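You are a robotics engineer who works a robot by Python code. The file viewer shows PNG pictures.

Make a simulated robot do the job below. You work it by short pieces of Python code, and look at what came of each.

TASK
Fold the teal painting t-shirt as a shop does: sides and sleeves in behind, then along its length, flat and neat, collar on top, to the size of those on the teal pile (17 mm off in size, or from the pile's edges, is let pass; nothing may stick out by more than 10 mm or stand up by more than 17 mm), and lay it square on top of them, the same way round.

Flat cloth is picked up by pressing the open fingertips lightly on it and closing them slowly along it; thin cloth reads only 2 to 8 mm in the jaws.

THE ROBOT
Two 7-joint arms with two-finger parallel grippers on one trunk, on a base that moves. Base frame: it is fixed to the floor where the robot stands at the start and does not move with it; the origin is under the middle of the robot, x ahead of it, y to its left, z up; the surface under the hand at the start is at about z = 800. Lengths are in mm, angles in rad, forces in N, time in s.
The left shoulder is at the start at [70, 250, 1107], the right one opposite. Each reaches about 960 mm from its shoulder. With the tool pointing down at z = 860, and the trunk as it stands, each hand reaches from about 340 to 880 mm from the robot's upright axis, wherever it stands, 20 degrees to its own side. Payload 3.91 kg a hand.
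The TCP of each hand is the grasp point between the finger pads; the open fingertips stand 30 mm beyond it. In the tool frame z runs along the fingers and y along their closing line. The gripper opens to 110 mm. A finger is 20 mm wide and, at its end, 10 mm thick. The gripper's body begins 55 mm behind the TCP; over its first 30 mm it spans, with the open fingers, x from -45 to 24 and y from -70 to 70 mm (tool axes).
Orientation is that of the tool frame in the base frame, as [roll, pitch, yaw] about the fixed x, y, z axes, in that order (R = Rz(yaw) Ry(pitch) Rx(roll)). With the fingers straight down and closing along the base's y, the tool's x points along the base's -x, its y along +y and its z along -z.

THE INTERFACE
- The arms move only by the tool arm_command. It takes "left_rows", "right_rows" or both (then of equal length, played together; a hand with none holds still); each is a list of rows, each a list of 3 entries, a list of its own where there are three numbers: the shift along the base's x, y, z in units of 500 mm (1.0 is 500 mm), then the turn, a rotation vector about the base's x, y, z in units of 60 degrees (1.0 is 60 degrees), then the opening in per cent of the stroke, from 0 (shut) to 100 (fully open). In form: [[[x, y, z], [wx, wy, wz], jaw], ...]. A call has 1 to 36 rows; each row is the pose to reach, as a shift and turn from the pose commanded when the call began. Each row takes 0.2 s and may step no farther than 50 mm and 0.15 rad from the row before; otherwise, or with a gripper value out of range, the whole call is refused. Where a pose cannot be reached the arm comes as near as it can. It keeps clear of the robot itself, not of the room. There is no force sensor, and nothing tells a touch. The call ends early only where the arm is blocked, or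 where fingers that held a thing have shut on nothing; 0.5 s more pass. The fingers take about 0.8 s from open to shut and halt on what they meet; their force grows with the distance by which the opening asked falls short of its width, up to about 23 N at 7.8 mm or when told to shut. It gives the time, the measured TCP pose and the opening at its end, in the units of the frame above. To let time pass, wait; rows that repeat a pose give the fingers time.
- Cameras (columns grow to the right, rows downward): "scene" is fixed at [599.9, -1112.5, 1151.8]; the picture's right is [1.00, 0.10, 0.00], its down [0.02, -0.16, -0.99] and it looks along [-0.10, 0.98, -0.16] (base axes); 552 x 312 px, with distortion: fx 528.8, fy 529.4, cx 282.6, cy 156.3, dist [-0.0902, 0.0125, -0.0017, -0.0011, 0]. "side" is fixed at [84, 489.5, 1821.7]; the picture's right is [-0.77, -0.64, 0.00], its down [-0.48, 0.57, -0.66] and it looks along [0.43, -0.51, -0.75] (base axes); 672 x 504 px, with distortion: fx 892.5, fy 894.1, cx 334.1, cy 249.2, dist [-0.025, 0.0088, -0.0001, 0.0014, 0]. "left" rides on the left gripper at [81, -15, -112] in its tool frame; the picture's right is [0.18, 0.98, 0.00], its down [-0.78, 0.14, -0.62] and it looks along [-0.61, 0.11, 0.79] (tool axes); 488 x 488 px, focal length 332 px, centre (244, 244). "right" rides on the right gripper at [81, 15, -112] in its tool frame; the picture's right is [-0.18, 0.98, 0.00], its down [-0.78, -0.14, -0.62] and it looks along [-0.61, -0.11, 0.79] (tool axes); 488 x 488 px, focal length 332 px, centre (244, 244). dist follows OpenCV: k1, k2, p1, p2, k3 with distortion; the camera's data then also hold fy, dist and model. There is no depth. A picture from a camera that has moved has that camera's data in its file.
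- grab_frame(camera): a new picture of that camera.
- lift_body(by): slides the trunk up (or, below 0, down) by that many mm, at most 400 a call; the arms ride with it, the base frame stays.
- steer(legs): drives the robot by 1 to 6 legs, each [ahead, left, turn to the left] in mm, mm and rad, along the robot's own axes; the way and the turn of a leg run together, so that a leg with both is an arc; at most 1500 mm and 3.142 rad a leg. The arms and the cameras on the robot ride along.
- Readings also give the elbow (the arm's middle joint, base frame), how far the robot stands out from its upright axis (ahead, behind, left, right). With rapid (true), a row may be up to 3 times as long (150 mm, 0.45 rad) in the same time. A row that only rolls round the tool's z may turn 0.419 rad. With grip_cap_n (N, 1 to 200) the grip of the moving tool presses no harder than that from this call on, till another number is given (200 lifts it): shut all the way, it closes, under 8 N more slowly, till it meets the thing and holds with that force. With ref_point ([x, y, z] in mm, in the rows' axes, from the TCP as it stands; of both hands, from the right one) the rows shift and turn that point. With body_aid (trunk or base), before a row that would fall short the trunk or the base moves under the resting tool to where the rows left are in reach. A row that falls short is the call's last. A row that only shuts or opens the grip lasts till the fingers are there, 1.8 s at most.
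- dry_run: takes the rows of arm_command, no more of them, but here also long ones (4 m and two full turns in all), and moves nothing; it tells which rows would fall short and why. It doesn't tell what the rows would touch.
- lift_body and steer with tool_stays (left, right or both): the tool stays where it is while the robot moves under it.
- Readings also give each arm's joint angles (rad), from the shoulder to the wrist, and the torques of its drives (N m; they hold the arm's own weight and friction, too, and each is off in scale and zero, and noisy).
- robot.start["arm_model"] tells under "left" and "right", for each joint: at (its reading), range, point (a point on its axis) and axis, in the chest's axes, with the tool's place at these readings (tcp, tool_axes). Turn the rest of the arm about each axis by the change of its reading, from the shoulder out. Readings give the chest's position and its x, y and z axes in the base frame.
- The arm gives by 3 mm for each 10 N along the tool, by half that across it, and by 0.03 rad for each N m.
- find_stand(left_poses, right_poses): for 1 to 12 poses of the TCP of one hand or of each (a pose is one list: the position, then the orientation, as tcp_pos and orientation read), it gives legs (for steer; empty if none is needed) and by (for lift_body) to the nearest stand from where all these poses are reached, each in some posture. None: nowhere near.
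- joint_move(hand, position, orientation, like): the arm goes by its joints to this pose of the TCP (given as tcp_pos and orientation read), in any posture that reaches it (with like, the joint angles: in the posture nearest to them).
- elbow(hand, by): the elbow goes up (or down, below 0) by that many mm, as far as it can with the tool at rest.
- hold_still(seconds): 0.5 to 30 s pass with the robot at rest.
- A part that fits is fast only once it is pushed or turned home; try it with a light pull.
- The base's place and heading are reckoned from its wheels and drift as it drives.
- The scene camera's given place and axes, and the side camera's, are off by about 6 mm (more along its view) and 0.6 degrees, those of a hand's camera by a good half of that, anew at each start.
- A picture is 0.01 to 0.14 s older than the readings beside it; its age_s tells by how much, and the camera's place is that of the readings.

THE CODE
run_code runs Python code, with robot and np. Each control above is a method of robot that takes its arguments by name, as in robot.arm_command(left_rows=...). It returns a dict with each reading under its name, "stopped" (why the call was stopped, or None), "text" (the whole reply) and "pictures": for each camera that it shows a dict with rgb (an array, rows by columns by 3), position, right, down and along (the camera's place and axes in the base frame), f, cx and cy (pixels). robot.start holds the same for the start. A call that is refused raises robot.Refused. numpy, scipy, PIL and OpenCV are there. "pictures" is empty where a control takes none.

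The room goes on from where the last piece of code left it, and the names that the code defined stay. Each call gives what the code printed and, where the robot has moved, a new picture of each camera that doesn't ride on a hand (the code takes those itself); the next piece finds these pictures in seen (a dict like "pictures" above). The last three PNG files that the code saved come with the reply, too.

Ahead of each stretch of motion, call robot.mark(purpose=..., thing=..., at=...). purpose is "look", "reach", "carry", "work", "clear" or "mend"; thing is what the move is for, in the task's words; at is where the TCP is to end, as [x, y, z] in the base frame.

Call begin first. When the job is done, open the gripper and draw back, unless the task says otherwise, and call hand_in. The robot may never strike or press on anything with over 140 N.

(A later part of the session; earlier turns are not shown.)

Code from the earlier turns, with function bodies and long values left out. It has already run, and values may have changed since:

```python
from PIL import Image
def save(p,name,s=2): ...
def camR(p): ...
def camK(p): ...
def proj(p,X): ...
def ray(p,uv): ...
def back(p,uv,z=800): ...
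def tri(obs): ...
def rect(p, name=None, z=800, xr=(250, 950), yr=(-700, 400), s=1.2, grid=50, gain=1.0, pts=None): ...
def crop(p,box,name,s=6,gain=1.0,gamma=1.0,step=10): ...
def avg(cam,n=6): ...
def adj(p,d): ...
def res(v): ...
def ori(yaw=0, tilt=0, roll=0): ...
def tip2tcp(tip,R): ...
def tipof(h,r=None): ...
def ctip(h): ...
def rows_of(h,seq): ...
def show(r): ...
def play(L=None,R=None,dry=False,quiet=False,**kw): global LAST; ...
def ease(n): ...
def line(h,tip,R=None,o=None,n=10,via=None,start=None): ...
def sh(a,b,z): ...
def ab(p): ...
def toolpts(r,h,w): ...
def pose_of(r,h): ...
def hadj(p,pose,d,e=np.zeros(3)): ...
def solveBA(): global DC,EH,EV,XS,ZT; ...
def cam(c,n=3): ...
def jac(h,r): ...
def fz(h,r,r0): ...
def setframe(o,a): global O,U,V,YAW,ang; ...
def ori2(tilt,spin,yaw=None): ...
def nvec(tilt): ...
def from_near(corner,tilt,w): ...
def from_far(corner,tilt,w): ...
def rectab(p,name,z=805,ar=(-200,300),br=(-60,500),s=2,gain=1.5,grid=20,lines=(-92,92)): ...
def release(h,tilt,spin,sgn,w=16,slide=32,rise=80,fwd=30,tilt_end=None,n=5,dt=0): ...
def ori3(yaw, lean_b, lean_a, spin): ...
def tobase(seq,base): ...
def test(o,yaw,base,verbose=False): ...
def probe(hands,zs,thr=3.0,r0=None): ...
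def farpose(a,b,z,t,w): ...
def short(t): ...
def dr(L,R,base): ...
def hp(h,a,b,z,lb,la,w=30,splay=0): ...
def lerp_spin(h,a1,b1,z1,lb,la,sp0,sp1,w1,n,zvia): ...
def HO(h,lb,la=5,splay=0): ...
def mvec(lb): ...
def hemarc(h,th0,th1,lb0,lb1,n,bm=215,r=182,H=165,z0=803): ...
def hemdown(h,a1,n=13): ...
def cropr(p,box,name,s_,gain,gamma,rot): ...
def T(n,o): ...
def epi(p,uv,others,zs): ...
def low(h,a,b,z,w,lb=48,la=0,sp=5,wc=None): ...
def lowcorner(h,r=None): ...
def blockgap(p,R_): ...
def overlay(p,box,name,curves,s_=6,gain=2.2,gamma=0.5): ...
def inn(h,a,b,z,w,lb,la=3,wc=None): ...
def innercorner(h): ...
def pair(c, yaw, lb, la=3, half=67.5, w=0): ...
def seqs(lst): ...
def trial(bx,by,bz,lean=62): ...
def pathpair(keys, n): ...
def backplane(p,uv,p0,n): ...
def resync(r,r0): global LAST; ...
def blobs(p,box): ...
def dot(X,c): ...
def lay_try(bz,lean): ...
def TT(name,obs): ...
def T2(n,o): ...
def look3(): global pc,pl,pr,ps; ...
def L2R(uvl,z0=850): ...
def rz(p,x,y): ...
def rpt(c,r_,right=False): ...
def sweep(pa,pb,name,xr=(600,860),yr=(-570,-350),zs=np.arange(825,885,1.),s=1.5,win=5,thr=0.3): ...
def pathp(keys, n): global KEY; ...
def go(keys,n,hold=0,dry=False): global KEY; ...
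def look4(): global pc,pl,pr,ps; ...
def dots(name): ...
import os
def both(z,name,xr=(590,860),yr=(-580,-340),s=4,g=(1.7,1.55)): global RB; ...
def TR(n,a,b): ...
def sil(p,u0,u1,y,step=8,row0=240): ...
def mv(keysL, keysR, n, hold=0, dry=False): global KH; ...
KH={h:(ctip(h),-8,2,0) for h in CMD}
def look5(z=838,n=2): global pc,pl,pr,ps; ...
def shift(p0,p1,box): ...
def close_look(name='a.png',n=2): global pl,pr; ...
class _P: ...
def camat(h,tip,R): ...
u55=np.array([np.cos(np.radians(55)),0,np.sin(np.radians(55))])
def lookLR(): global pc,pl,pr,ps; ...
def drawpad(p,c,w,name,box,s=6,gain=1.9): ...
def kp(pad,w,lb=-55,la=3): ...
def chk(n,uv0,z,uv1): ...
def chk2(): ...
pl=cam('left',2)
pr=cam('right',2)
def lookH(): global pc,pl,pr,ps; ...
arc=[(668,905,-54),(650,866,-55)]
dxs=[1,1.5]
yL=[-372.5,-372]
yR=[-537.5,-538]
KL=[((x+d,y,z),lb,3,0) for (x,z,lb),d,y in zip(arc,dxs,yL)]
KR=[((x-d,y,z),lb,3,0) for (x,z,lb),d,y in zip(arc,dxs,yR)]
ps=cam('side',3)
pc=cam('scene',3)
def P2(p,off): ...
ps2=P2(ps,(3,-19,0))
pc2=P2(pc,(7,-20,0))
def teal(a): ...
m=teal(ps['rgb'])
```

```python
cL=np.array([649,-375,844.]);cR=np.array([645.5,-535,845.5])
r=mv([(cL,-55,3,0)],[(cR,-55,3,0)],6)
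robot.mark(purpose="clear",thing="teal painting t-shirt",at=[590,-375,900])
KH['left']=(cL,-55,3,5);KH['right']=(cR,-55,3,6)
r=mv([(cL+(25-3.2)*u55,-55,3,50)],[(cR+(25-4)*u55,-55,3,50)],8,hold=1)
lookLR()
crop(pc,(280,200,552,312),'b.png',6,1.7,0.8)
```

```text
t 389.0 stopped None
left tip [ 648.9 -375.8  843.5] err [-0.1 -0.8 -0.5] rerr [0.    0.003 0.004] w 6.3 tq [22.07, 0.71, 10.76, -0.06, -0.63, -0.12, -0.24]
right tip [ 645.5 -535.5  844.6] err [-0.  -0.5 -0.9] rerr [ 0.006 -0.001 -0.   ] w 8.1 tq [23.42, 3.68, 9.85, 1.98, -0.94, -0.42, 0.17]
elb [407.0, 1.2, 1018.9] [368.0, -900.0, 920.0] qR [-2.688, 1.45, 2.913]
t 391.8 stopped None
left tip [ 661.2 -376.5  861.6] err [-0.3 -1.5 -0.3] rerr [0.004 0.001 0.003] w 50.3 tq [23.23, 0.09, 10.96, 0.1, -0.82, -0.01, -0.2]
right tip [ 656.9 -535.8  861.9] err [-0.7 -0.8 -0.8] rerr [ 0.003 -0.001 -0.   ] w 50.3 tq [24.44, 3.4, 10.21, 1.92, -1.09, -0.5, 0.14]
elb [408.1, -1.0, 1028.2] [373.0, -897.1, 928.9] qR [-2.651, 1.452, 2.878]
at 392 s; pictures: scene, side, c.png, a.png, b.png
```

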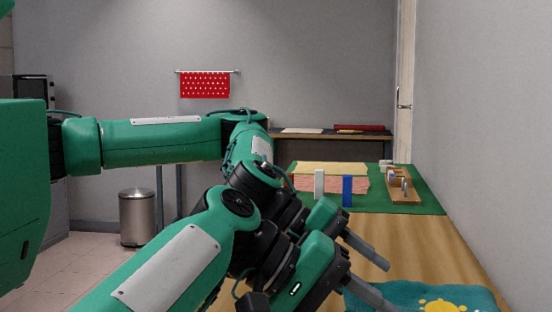

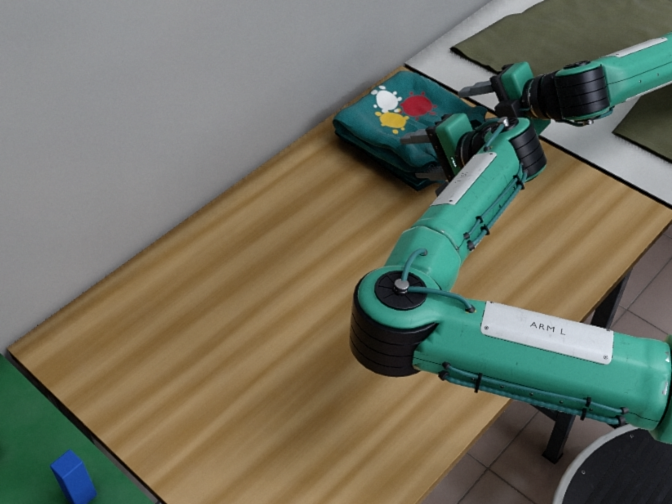

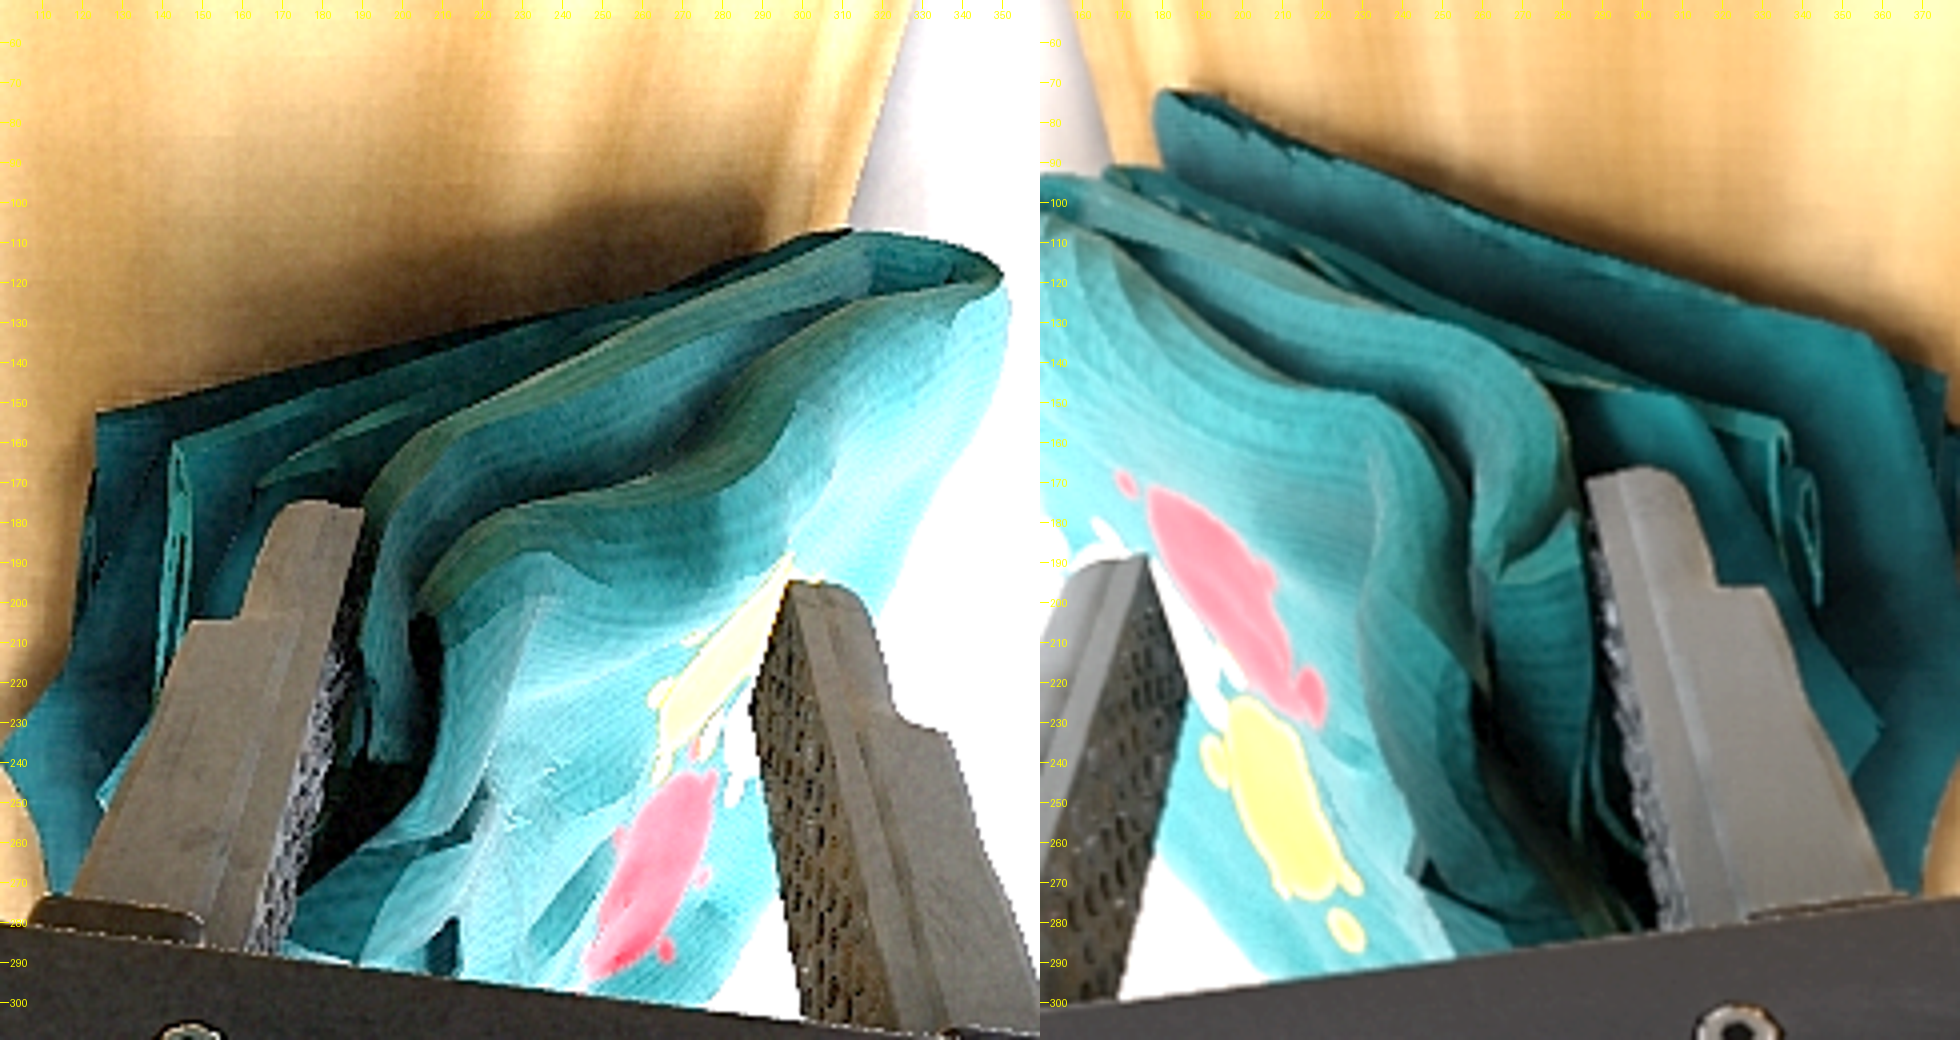

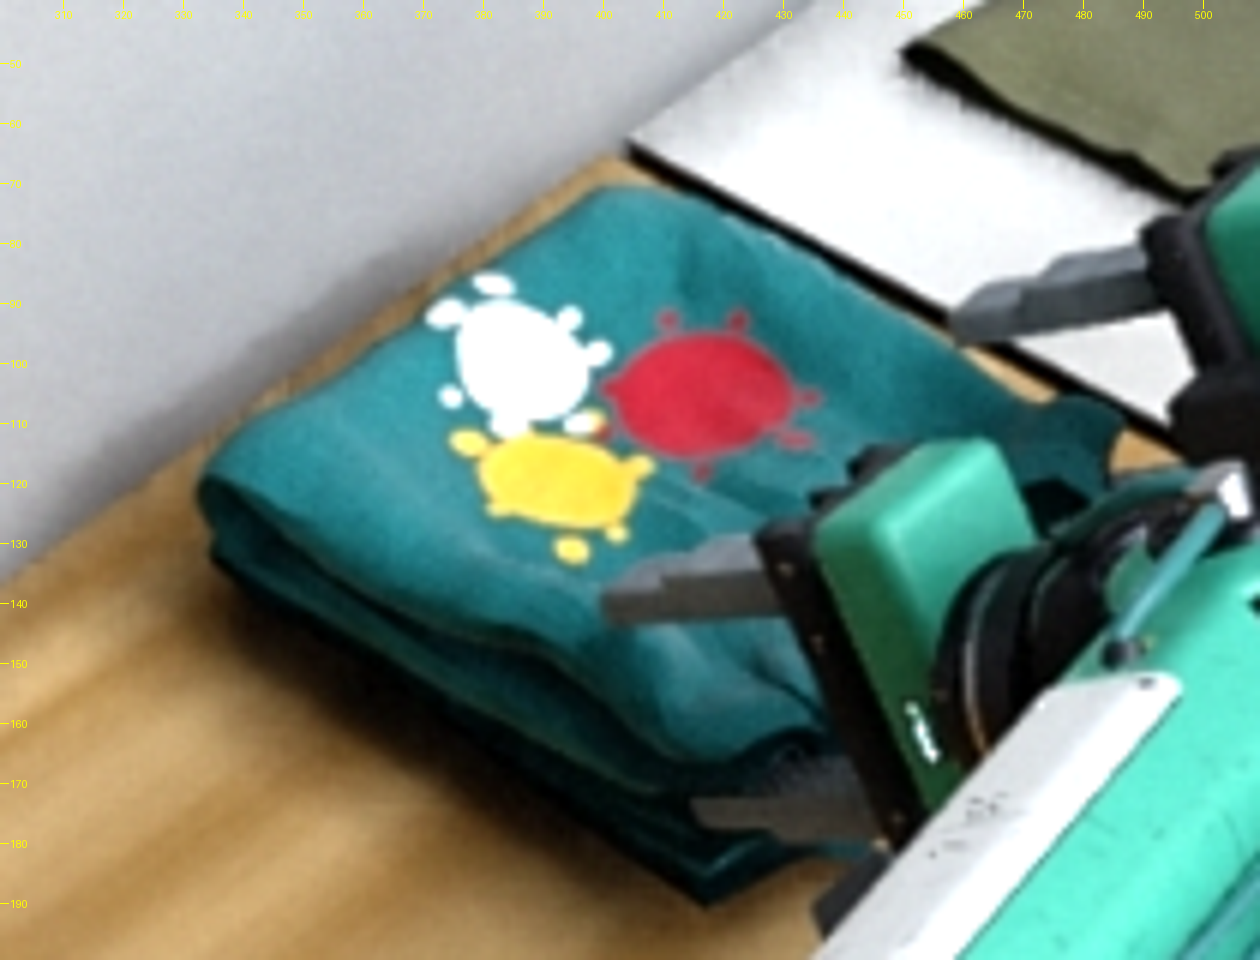

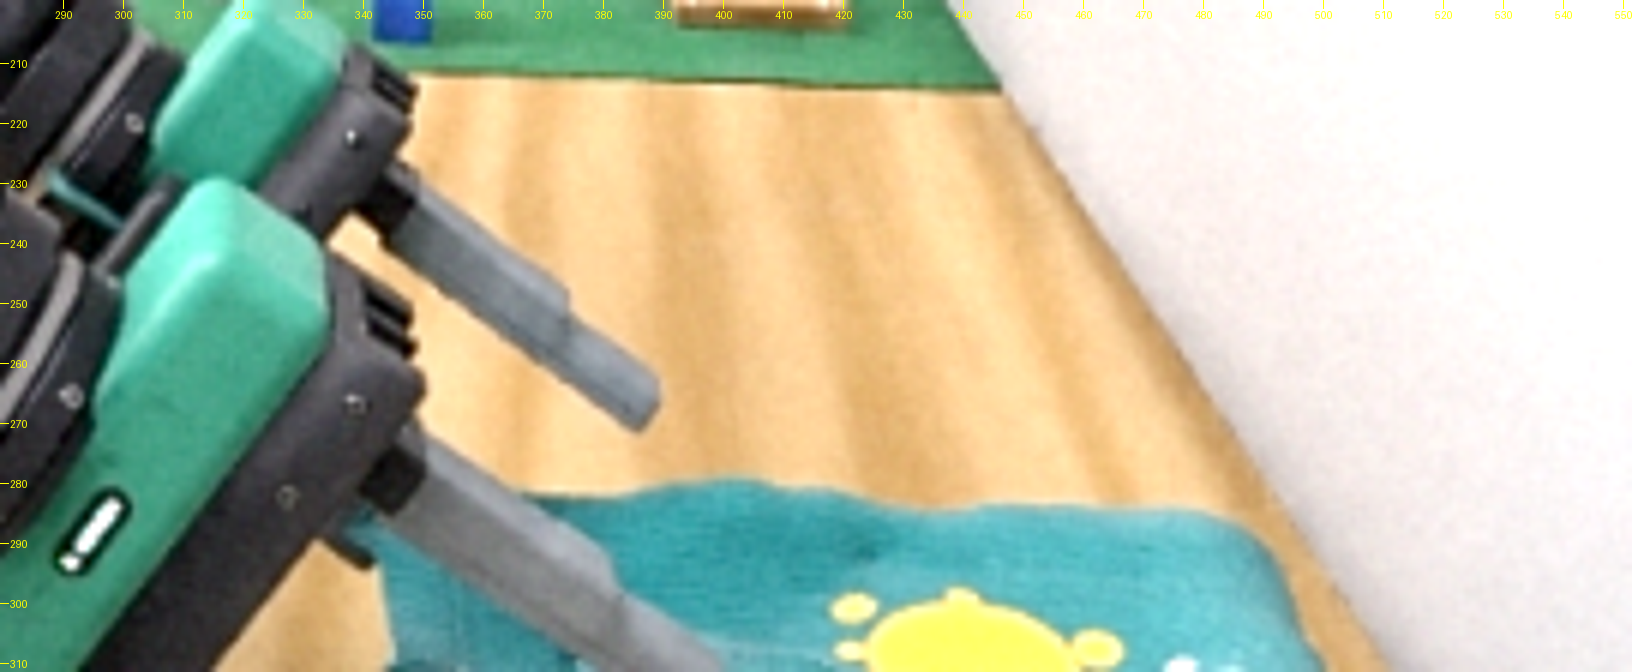

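```python
a=np.array(KH['left'][0]);b=np.array(KH['right'][0])
r=mv([(a+[-30,0,1],-55,3,50),(a+[-52,0,6],-55,3,50),(a+[-60,0,40],-48,3,44)],[(b+[-30,0,1],-55,3,50),(b+[-52,0,6],-55,3,50),(b+[-60,0,40],-48,3,44)],16,hold=1)
lookLR()
crop(pc,(280,200,552,312),'b.png',6,1.7,0.8)
```

```text
t 395.4 stopped None
left tip [ 601.4 -375.3  901.5] err [-0.1 -0.3 -0.4] rerr [-0.002 -0.001  0.002] w 44.4 tq [21.59, 0.96, 10.94, -0.69, -0.75, 0.04, -0.2]
right tip [ 597.1 -535.1  902.1] err [-0.4 -0.1 -0.6] rerr [ 0.004 -0.001 -0.   ] w 44.4 tq [22.51, 2.58, 9.28, 0.28, -1.01, -0.37, 0.16]
elb [402.0, 6.9, 1056.0] [377.1, -897.9, 952.9] qR [-2.431, 1.639, 2.892]
at 395 s; pictures: scene, side, c.png, a.png, b.png
```

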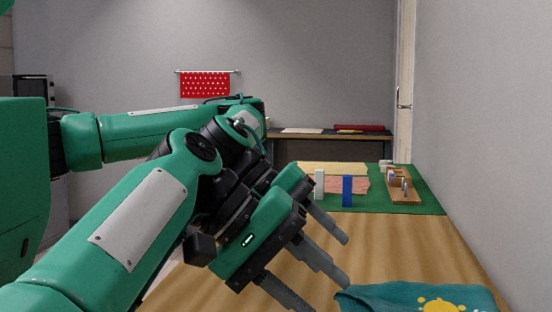

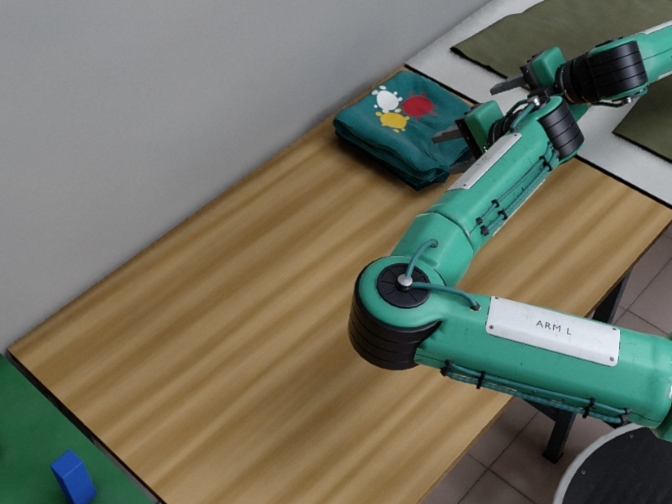

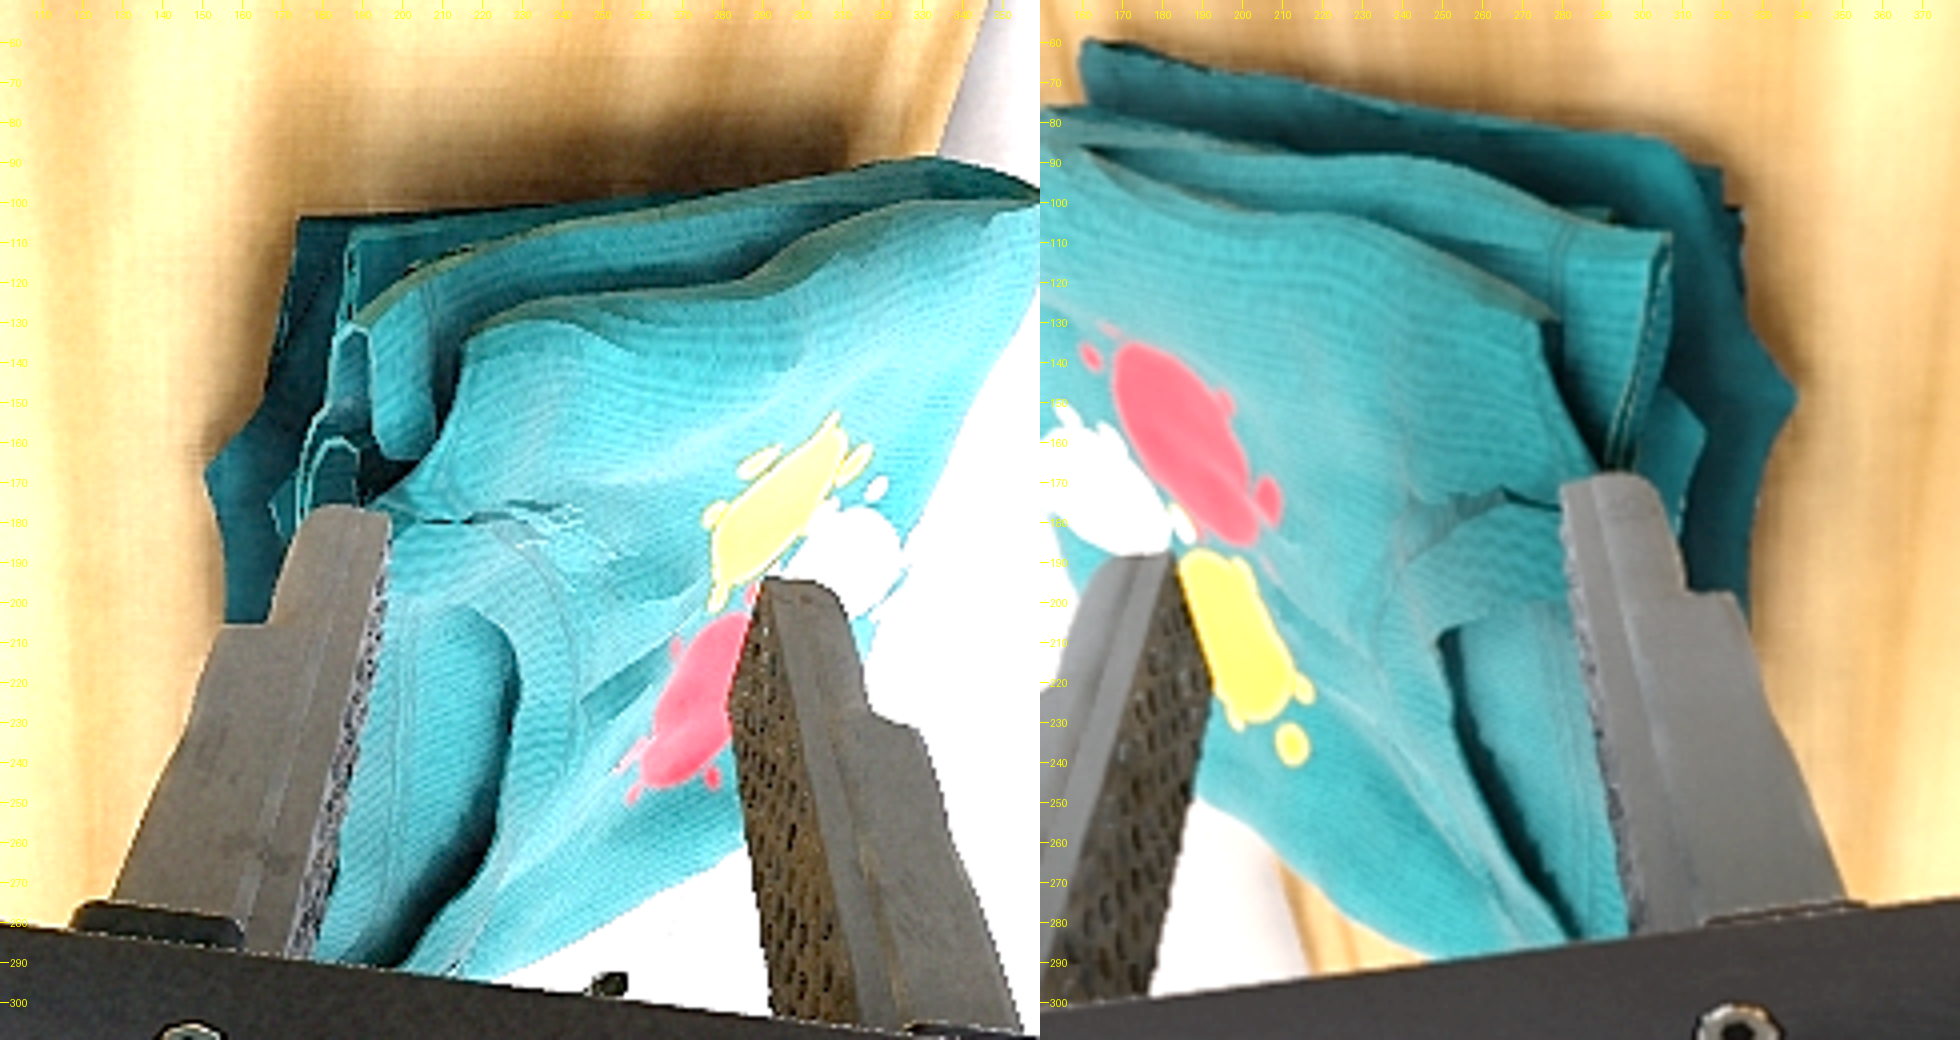

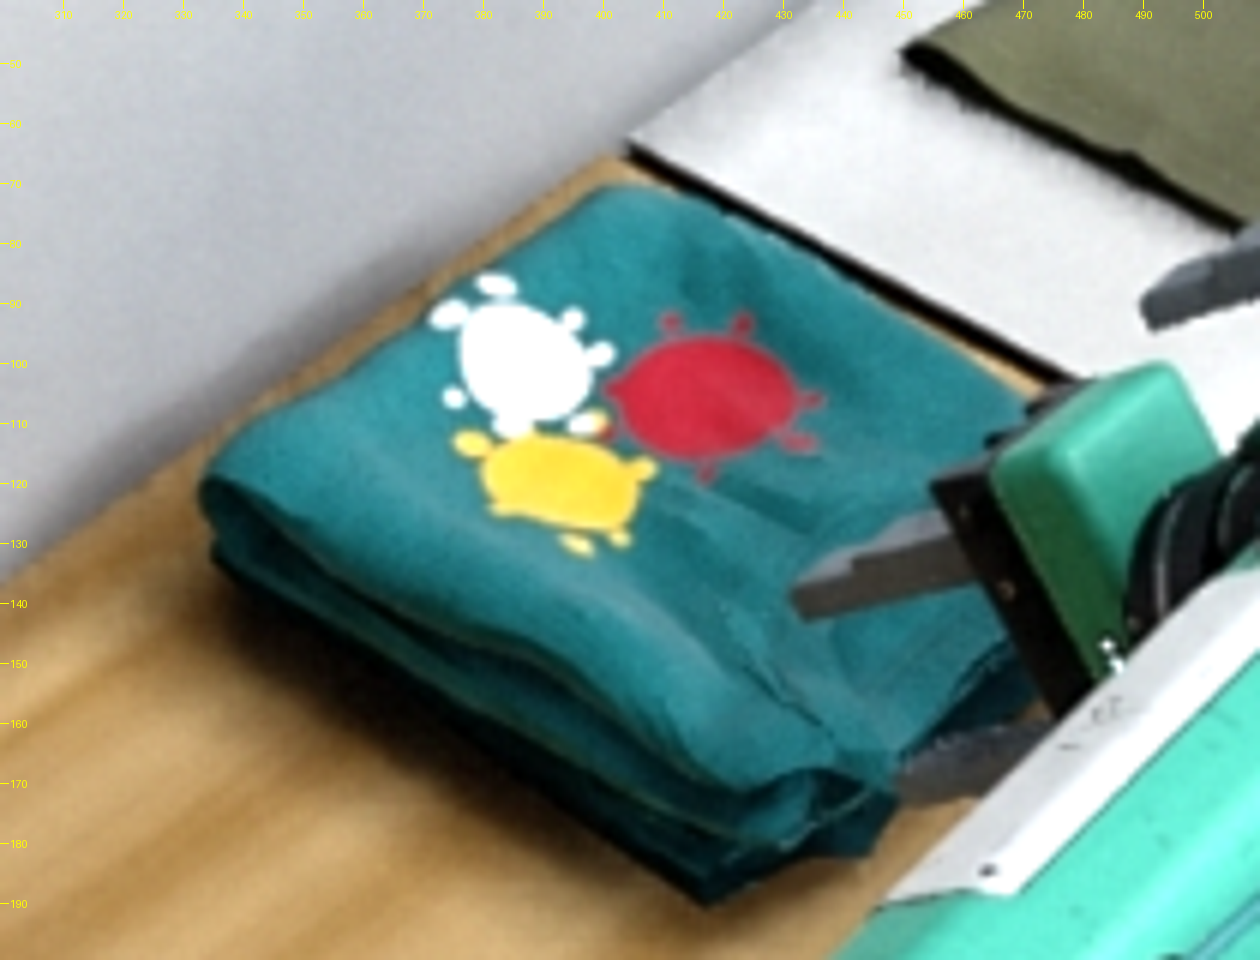

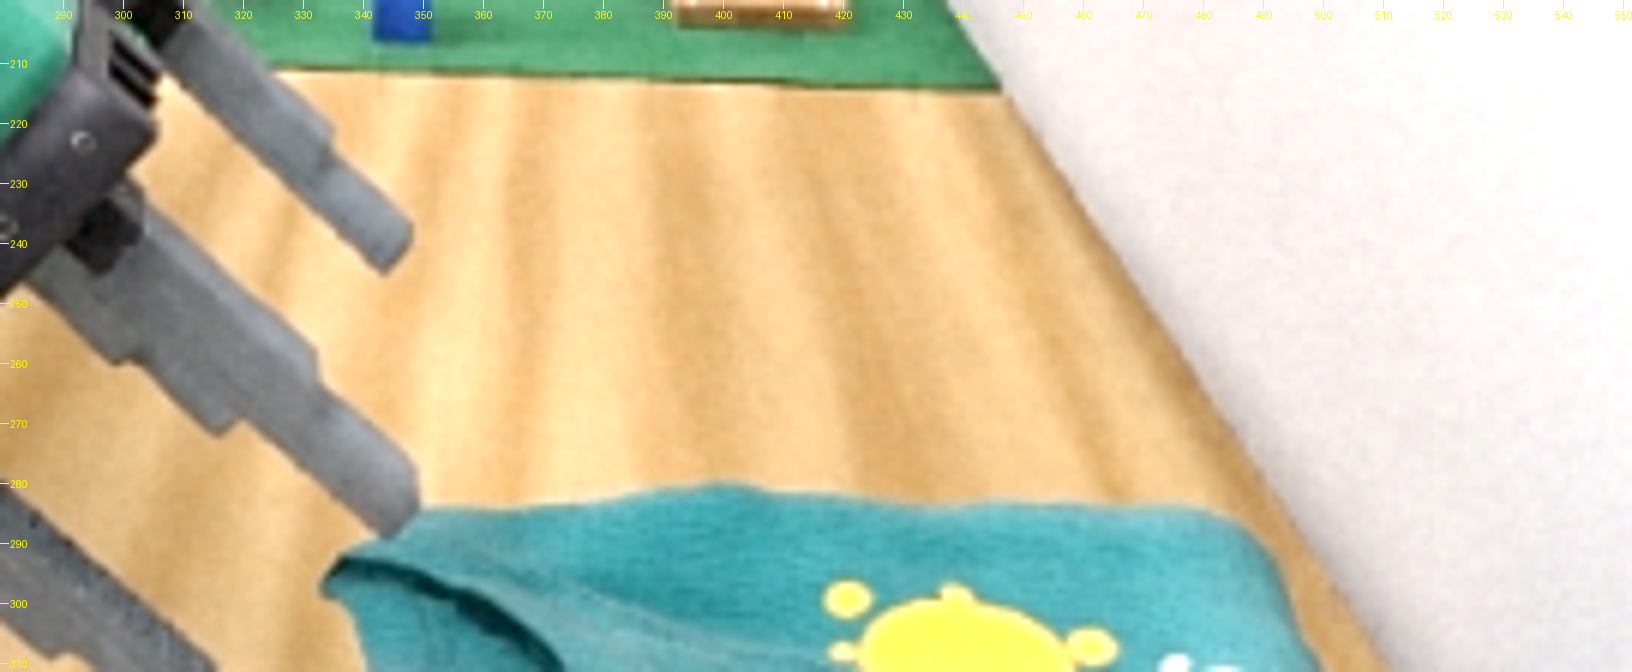

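```python
robot.mark(purpose="reach",thing="teal painting t-shirt, to pat it flat",at=[680,-385,975])
r=mv([((685,-385,945),-12,0,30)],[((685,-530,945),-12,0,30)],14,hold=1)
pl=cam('left',3);pr=cam('right',3);ps=cam('side',2);pc=cam('scene',2)
both(850,'c.png');os.remove('/tmp/t.png')
Image.fromarray(np.hstack([pl['rgb'][:320],pr['rgb'][:320]])).point(lambda v:min(255,int(255*(v*1.6/255)**0.85))).resize((1952,640),Image.BICUBIC).save('a.png')
crop(pc,(320,250,530,312),'b.png',8,1.7,0.8)
```

```text
t 398.5 stopped None
left tip [ 684.3 -386.4  944.6] err [-0.7 -1.4 -0.4] rerr [ 0.003 -0.003 -0.004] w 31.4 tq [26.5, 2.02, 9.55, -0.16, -0.27, 0.21, -0.13]
right tip [ 684.9 -530.2  944.4] err [-0.1 -0.2 -0.6] rerr [-0.002 -0.002  0.   ] w 31.4 tq [29.51, 1.9, 9.78, 0.59, -0.55, -0.42, 0.2]
elb [429.0, -84.8, 1091.1] [428.1, -808.0, 1030.0] qR [-1.805, 1.82, 2.52]
at 399 s; pictures: scene, side, c.png, a.png, b.png
```

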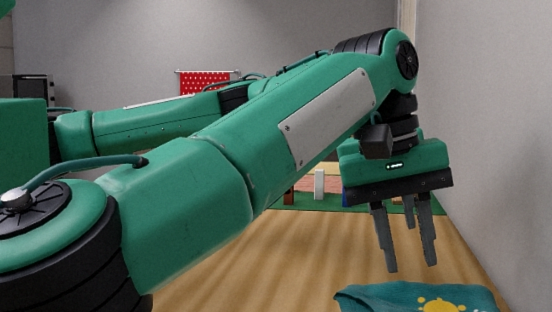

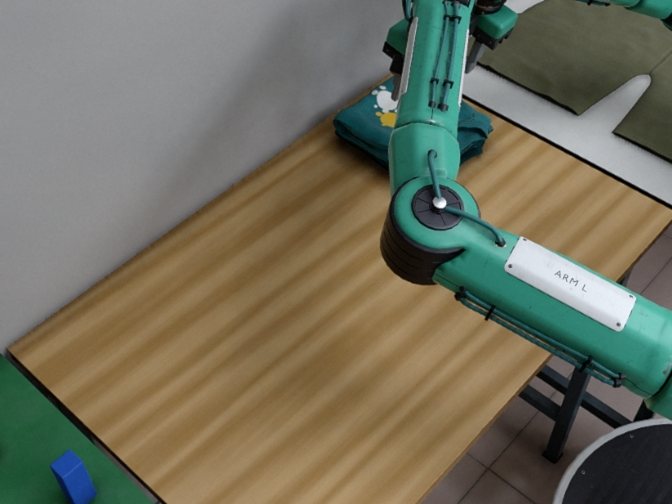

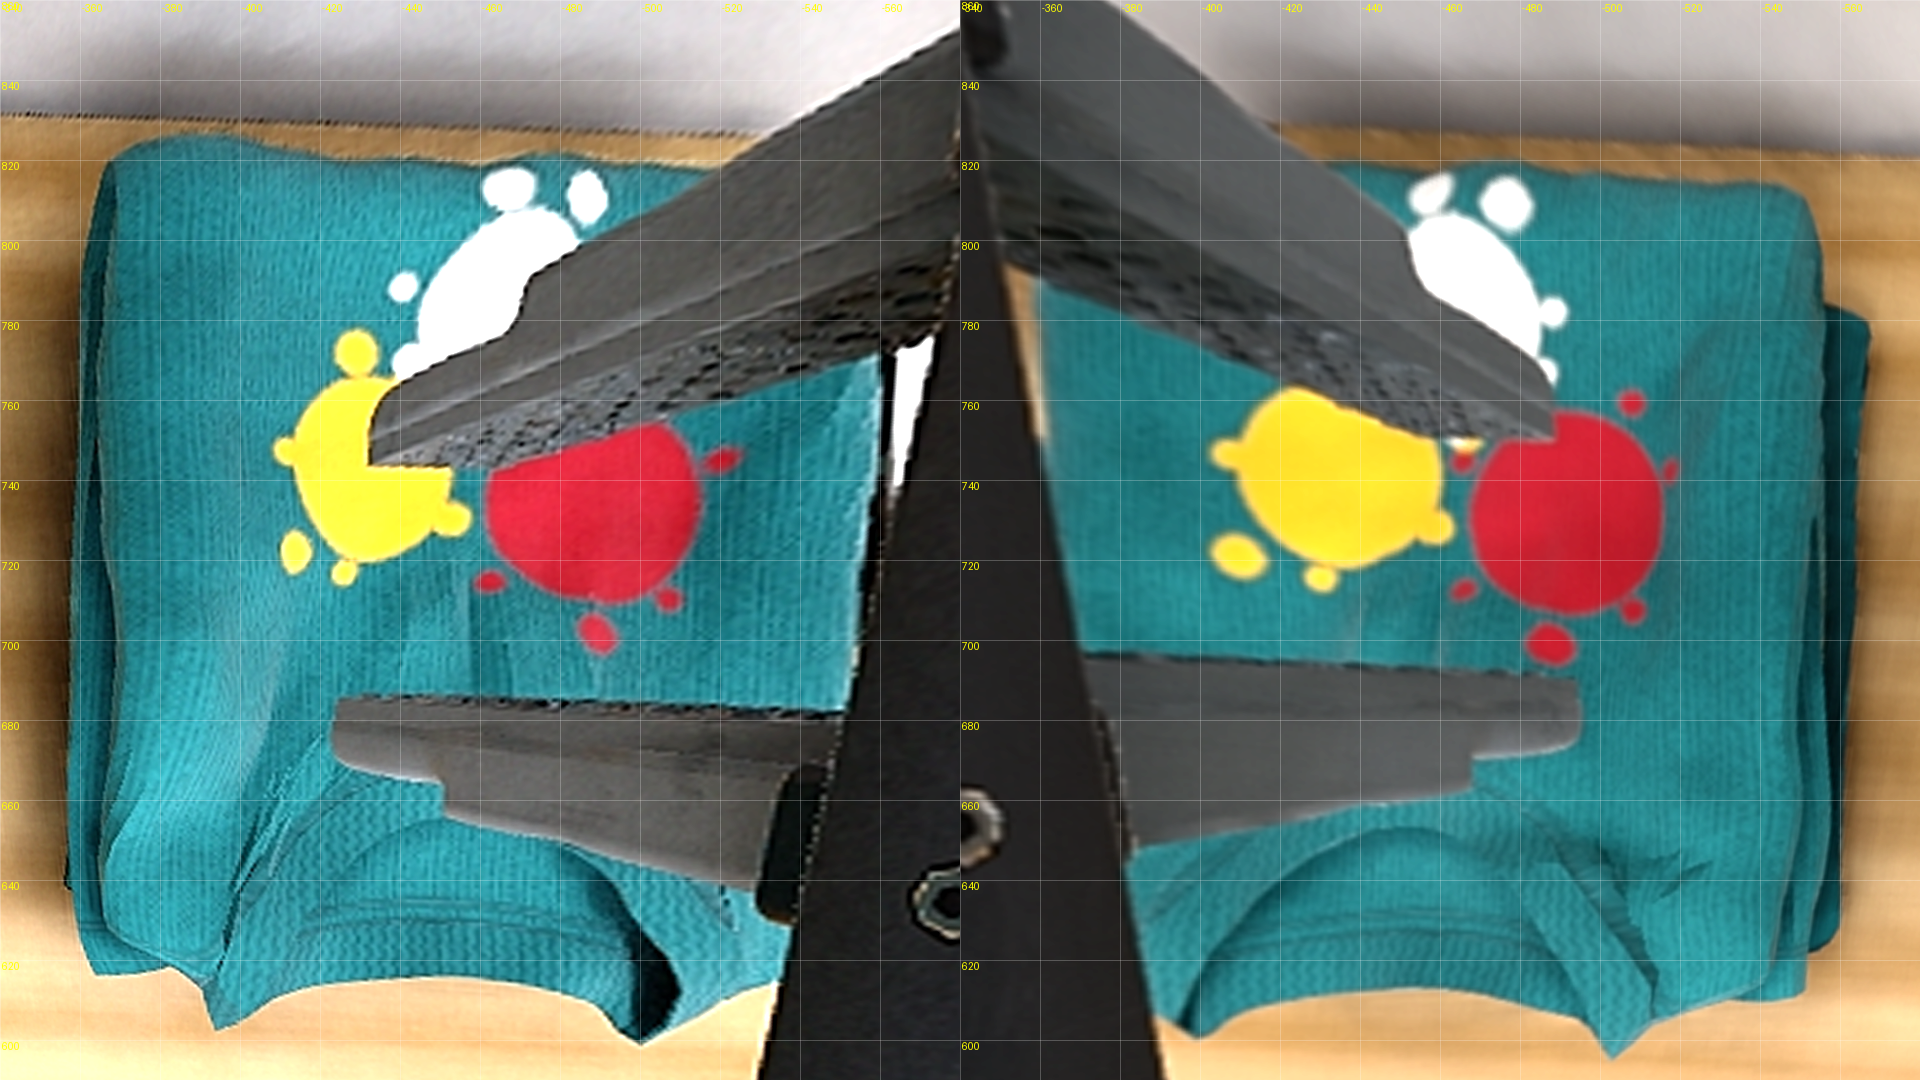

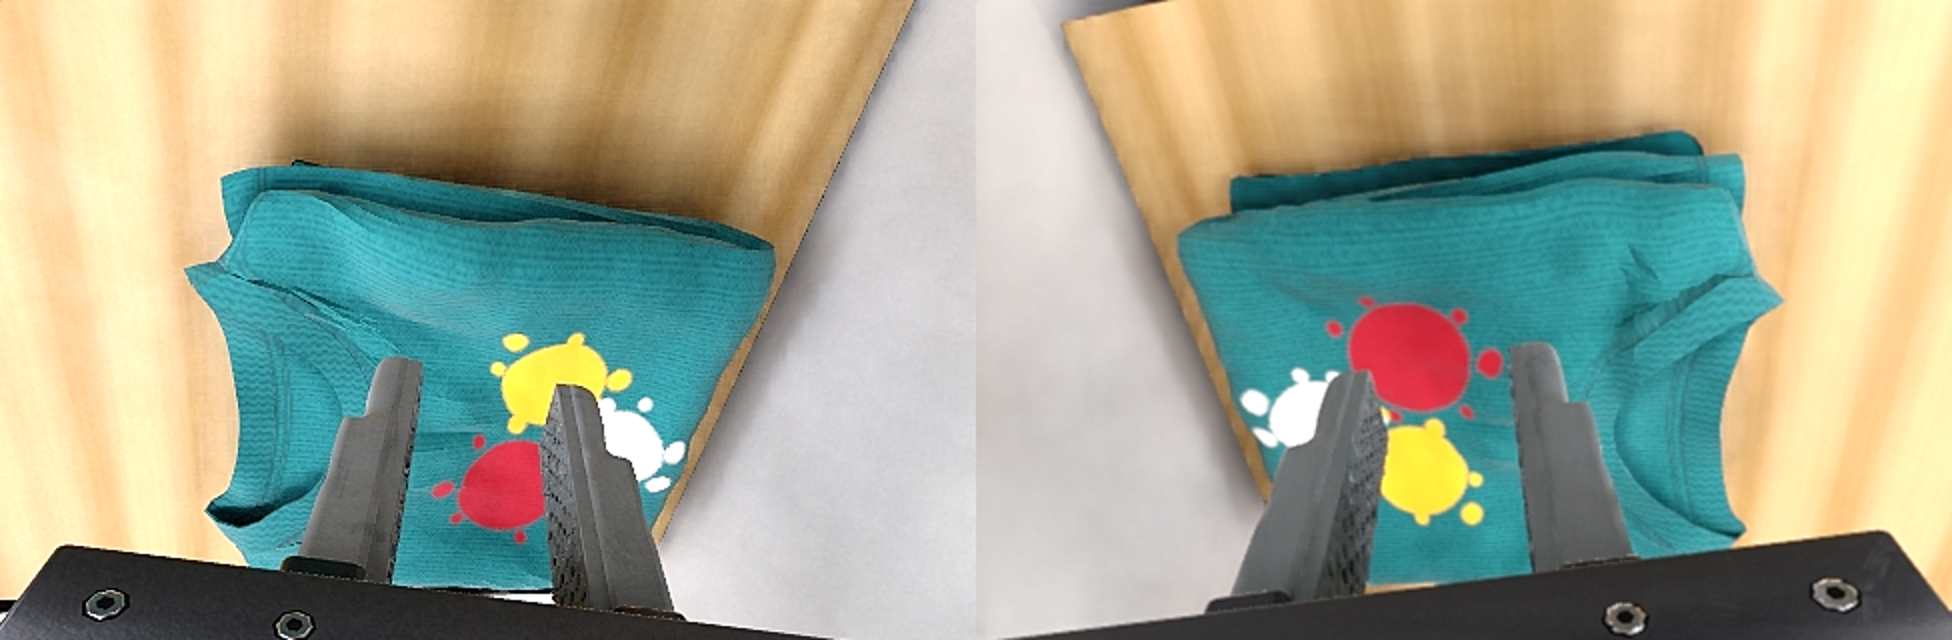

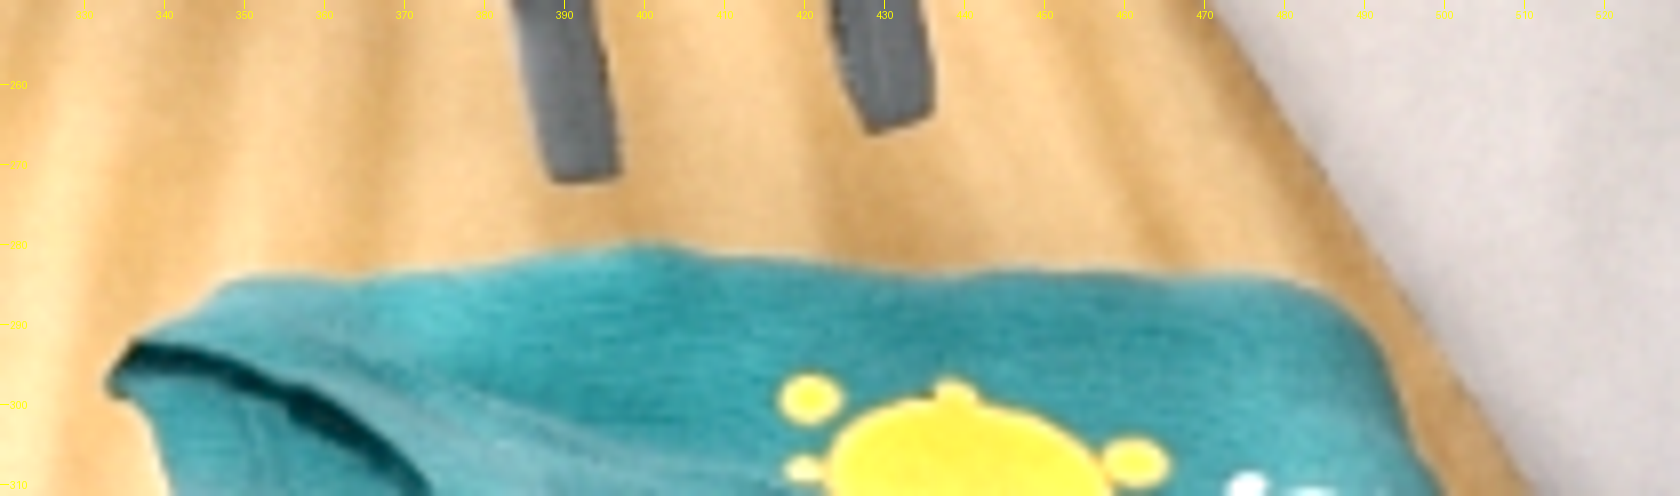

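```python
for n,a,b in (('L tip',(217,1028),(1196,1038)),('R tip',(640,1045),(1612,1058)),('red',(598,634),(1550,643)),('yel1',(296,551),(1238,556)),('yel2',(343,573),(1321,578)),('yel3',(286,451),(1228,454)),('red2',(490,581),(1464,590)),('red3',(669,599),(1632,609)),('red4',(722,460),(1668,470)),('white1',(510,189),(1432,192)),('white2',(587,198),(1506,203))):
    TR(n,a,b)
p0=robot.start['pictures']['side']
rect(p0,'a.png',z=803,xr=(380,880),yr=(-620,320),s=2,grid=20,gain=1.6)
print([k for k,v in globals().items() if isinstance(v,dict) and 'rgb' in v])
```

```text
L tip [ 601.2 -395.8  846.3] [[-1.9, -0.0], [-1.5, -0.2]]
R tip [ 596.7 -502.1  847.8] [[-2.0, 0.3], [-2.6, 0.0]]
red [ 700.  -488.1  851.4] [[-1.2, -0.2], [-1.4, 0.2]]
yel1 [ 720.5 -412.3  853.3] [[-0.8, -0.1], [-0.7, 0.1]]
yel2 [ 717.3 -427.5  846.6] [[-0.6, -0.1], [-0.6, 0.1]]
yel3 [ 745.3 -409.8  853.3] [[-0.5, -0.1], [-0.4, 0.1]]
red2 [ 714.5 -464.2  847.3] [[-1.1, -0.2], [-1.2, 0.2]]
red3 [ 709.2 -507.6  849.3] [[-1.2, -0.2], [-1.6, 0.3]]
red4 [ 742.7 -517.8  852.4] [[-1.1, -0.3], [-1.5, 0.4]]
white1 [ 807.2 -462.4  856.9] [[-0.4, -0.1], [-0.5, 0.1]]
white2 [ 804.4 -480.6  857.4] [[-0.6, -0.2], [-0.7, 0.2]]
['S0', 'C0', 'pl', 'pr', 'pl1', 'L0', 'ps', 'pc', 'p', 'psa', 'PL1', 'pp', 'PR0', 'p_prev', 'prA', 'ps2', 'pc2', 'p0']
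at 399 s; pictures: a.png
```

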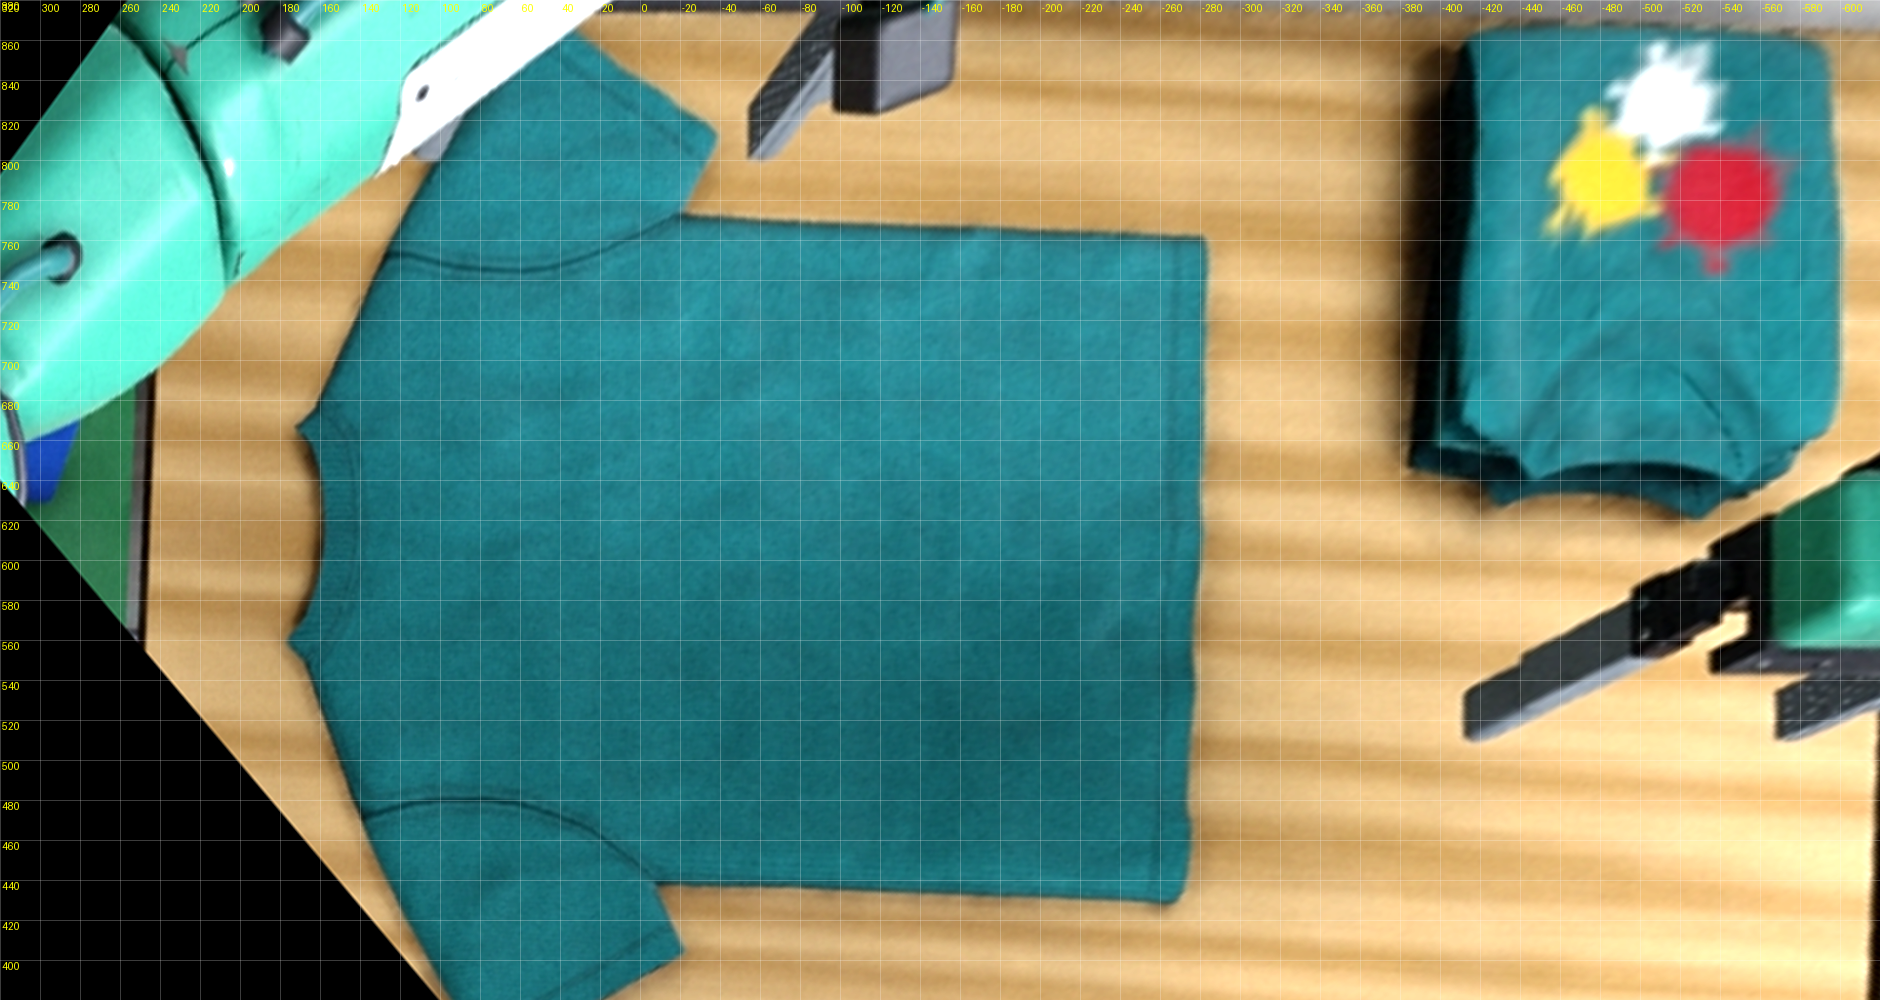

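```python
crop(p0,(300,40,510,200),'a.png',6,1.8,0.8)
for k in ('S0','psa','pp','p','pl1','L0','PL1','PR0','C0'):
    v=globals()[k];print(k,v['rgb'].shape,np.round(v['position']))
m=teal(p0['rgb']);p02=P2(p0,(3,-19,0))
for u in range(326,400,8):
    v=60+np.argmax(m[60:135,u])-0.5;print((u,float(v)),back(p02,(u,v),822).round(0),end=' | ')
print()
for uv in ((334.7,131.5),(350,117),(365,104),(385,92.5)):print(uv,back(ps2,uv,822).round(0))
```

```text
S0 (504, 672, 3) [  82.  494. 1824.]
psa (504, 672, 3) [  79.  513. 1824.]
pp (488, 488, 3) [ 503. -299.  955.]
p (488, 488, 3) [ 527. -623.  927.]
pl1 (488, 488, 3) [288.  49. 989.]
L0 (488, 488, 3) [ 523.  143. 1233.]
PL1 (488, 488, 3) [ 465. -291.  920.]
PR0 (488, 488, 3) [ 510. -607.  927.]
C0 (312, 552, 3) [  602. -1105.  1152.]
(326, 59.5) [ 961. -517.  822.] | (334, 115.5) [ 848. -404.  822.] | (342, 108.5) [ 849. -428.  822.] | (350, 102.5) [ 849. -449.  822.] | (358, 96.5) [ 849. -471.  822.] | (366, 91.5) [ 847. -491.  822.] | (374, 85.5) [ 846. -514.  822.] | (382, 80.5) [ 844. -534.  822.] | (390, 77.5) [ 838. -550.  822.] | (398, 79.5) [ 824. -555.  822.] | 
(334.7, 131.5) [ 818. -368.  822.]
(350, 117) [ 822. -413.  822.]
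(365, 104) [ 824. -457.  822.]
(385, 92.5) [ 816. -505.  822.]
at 399 s; pictures: a.png
```

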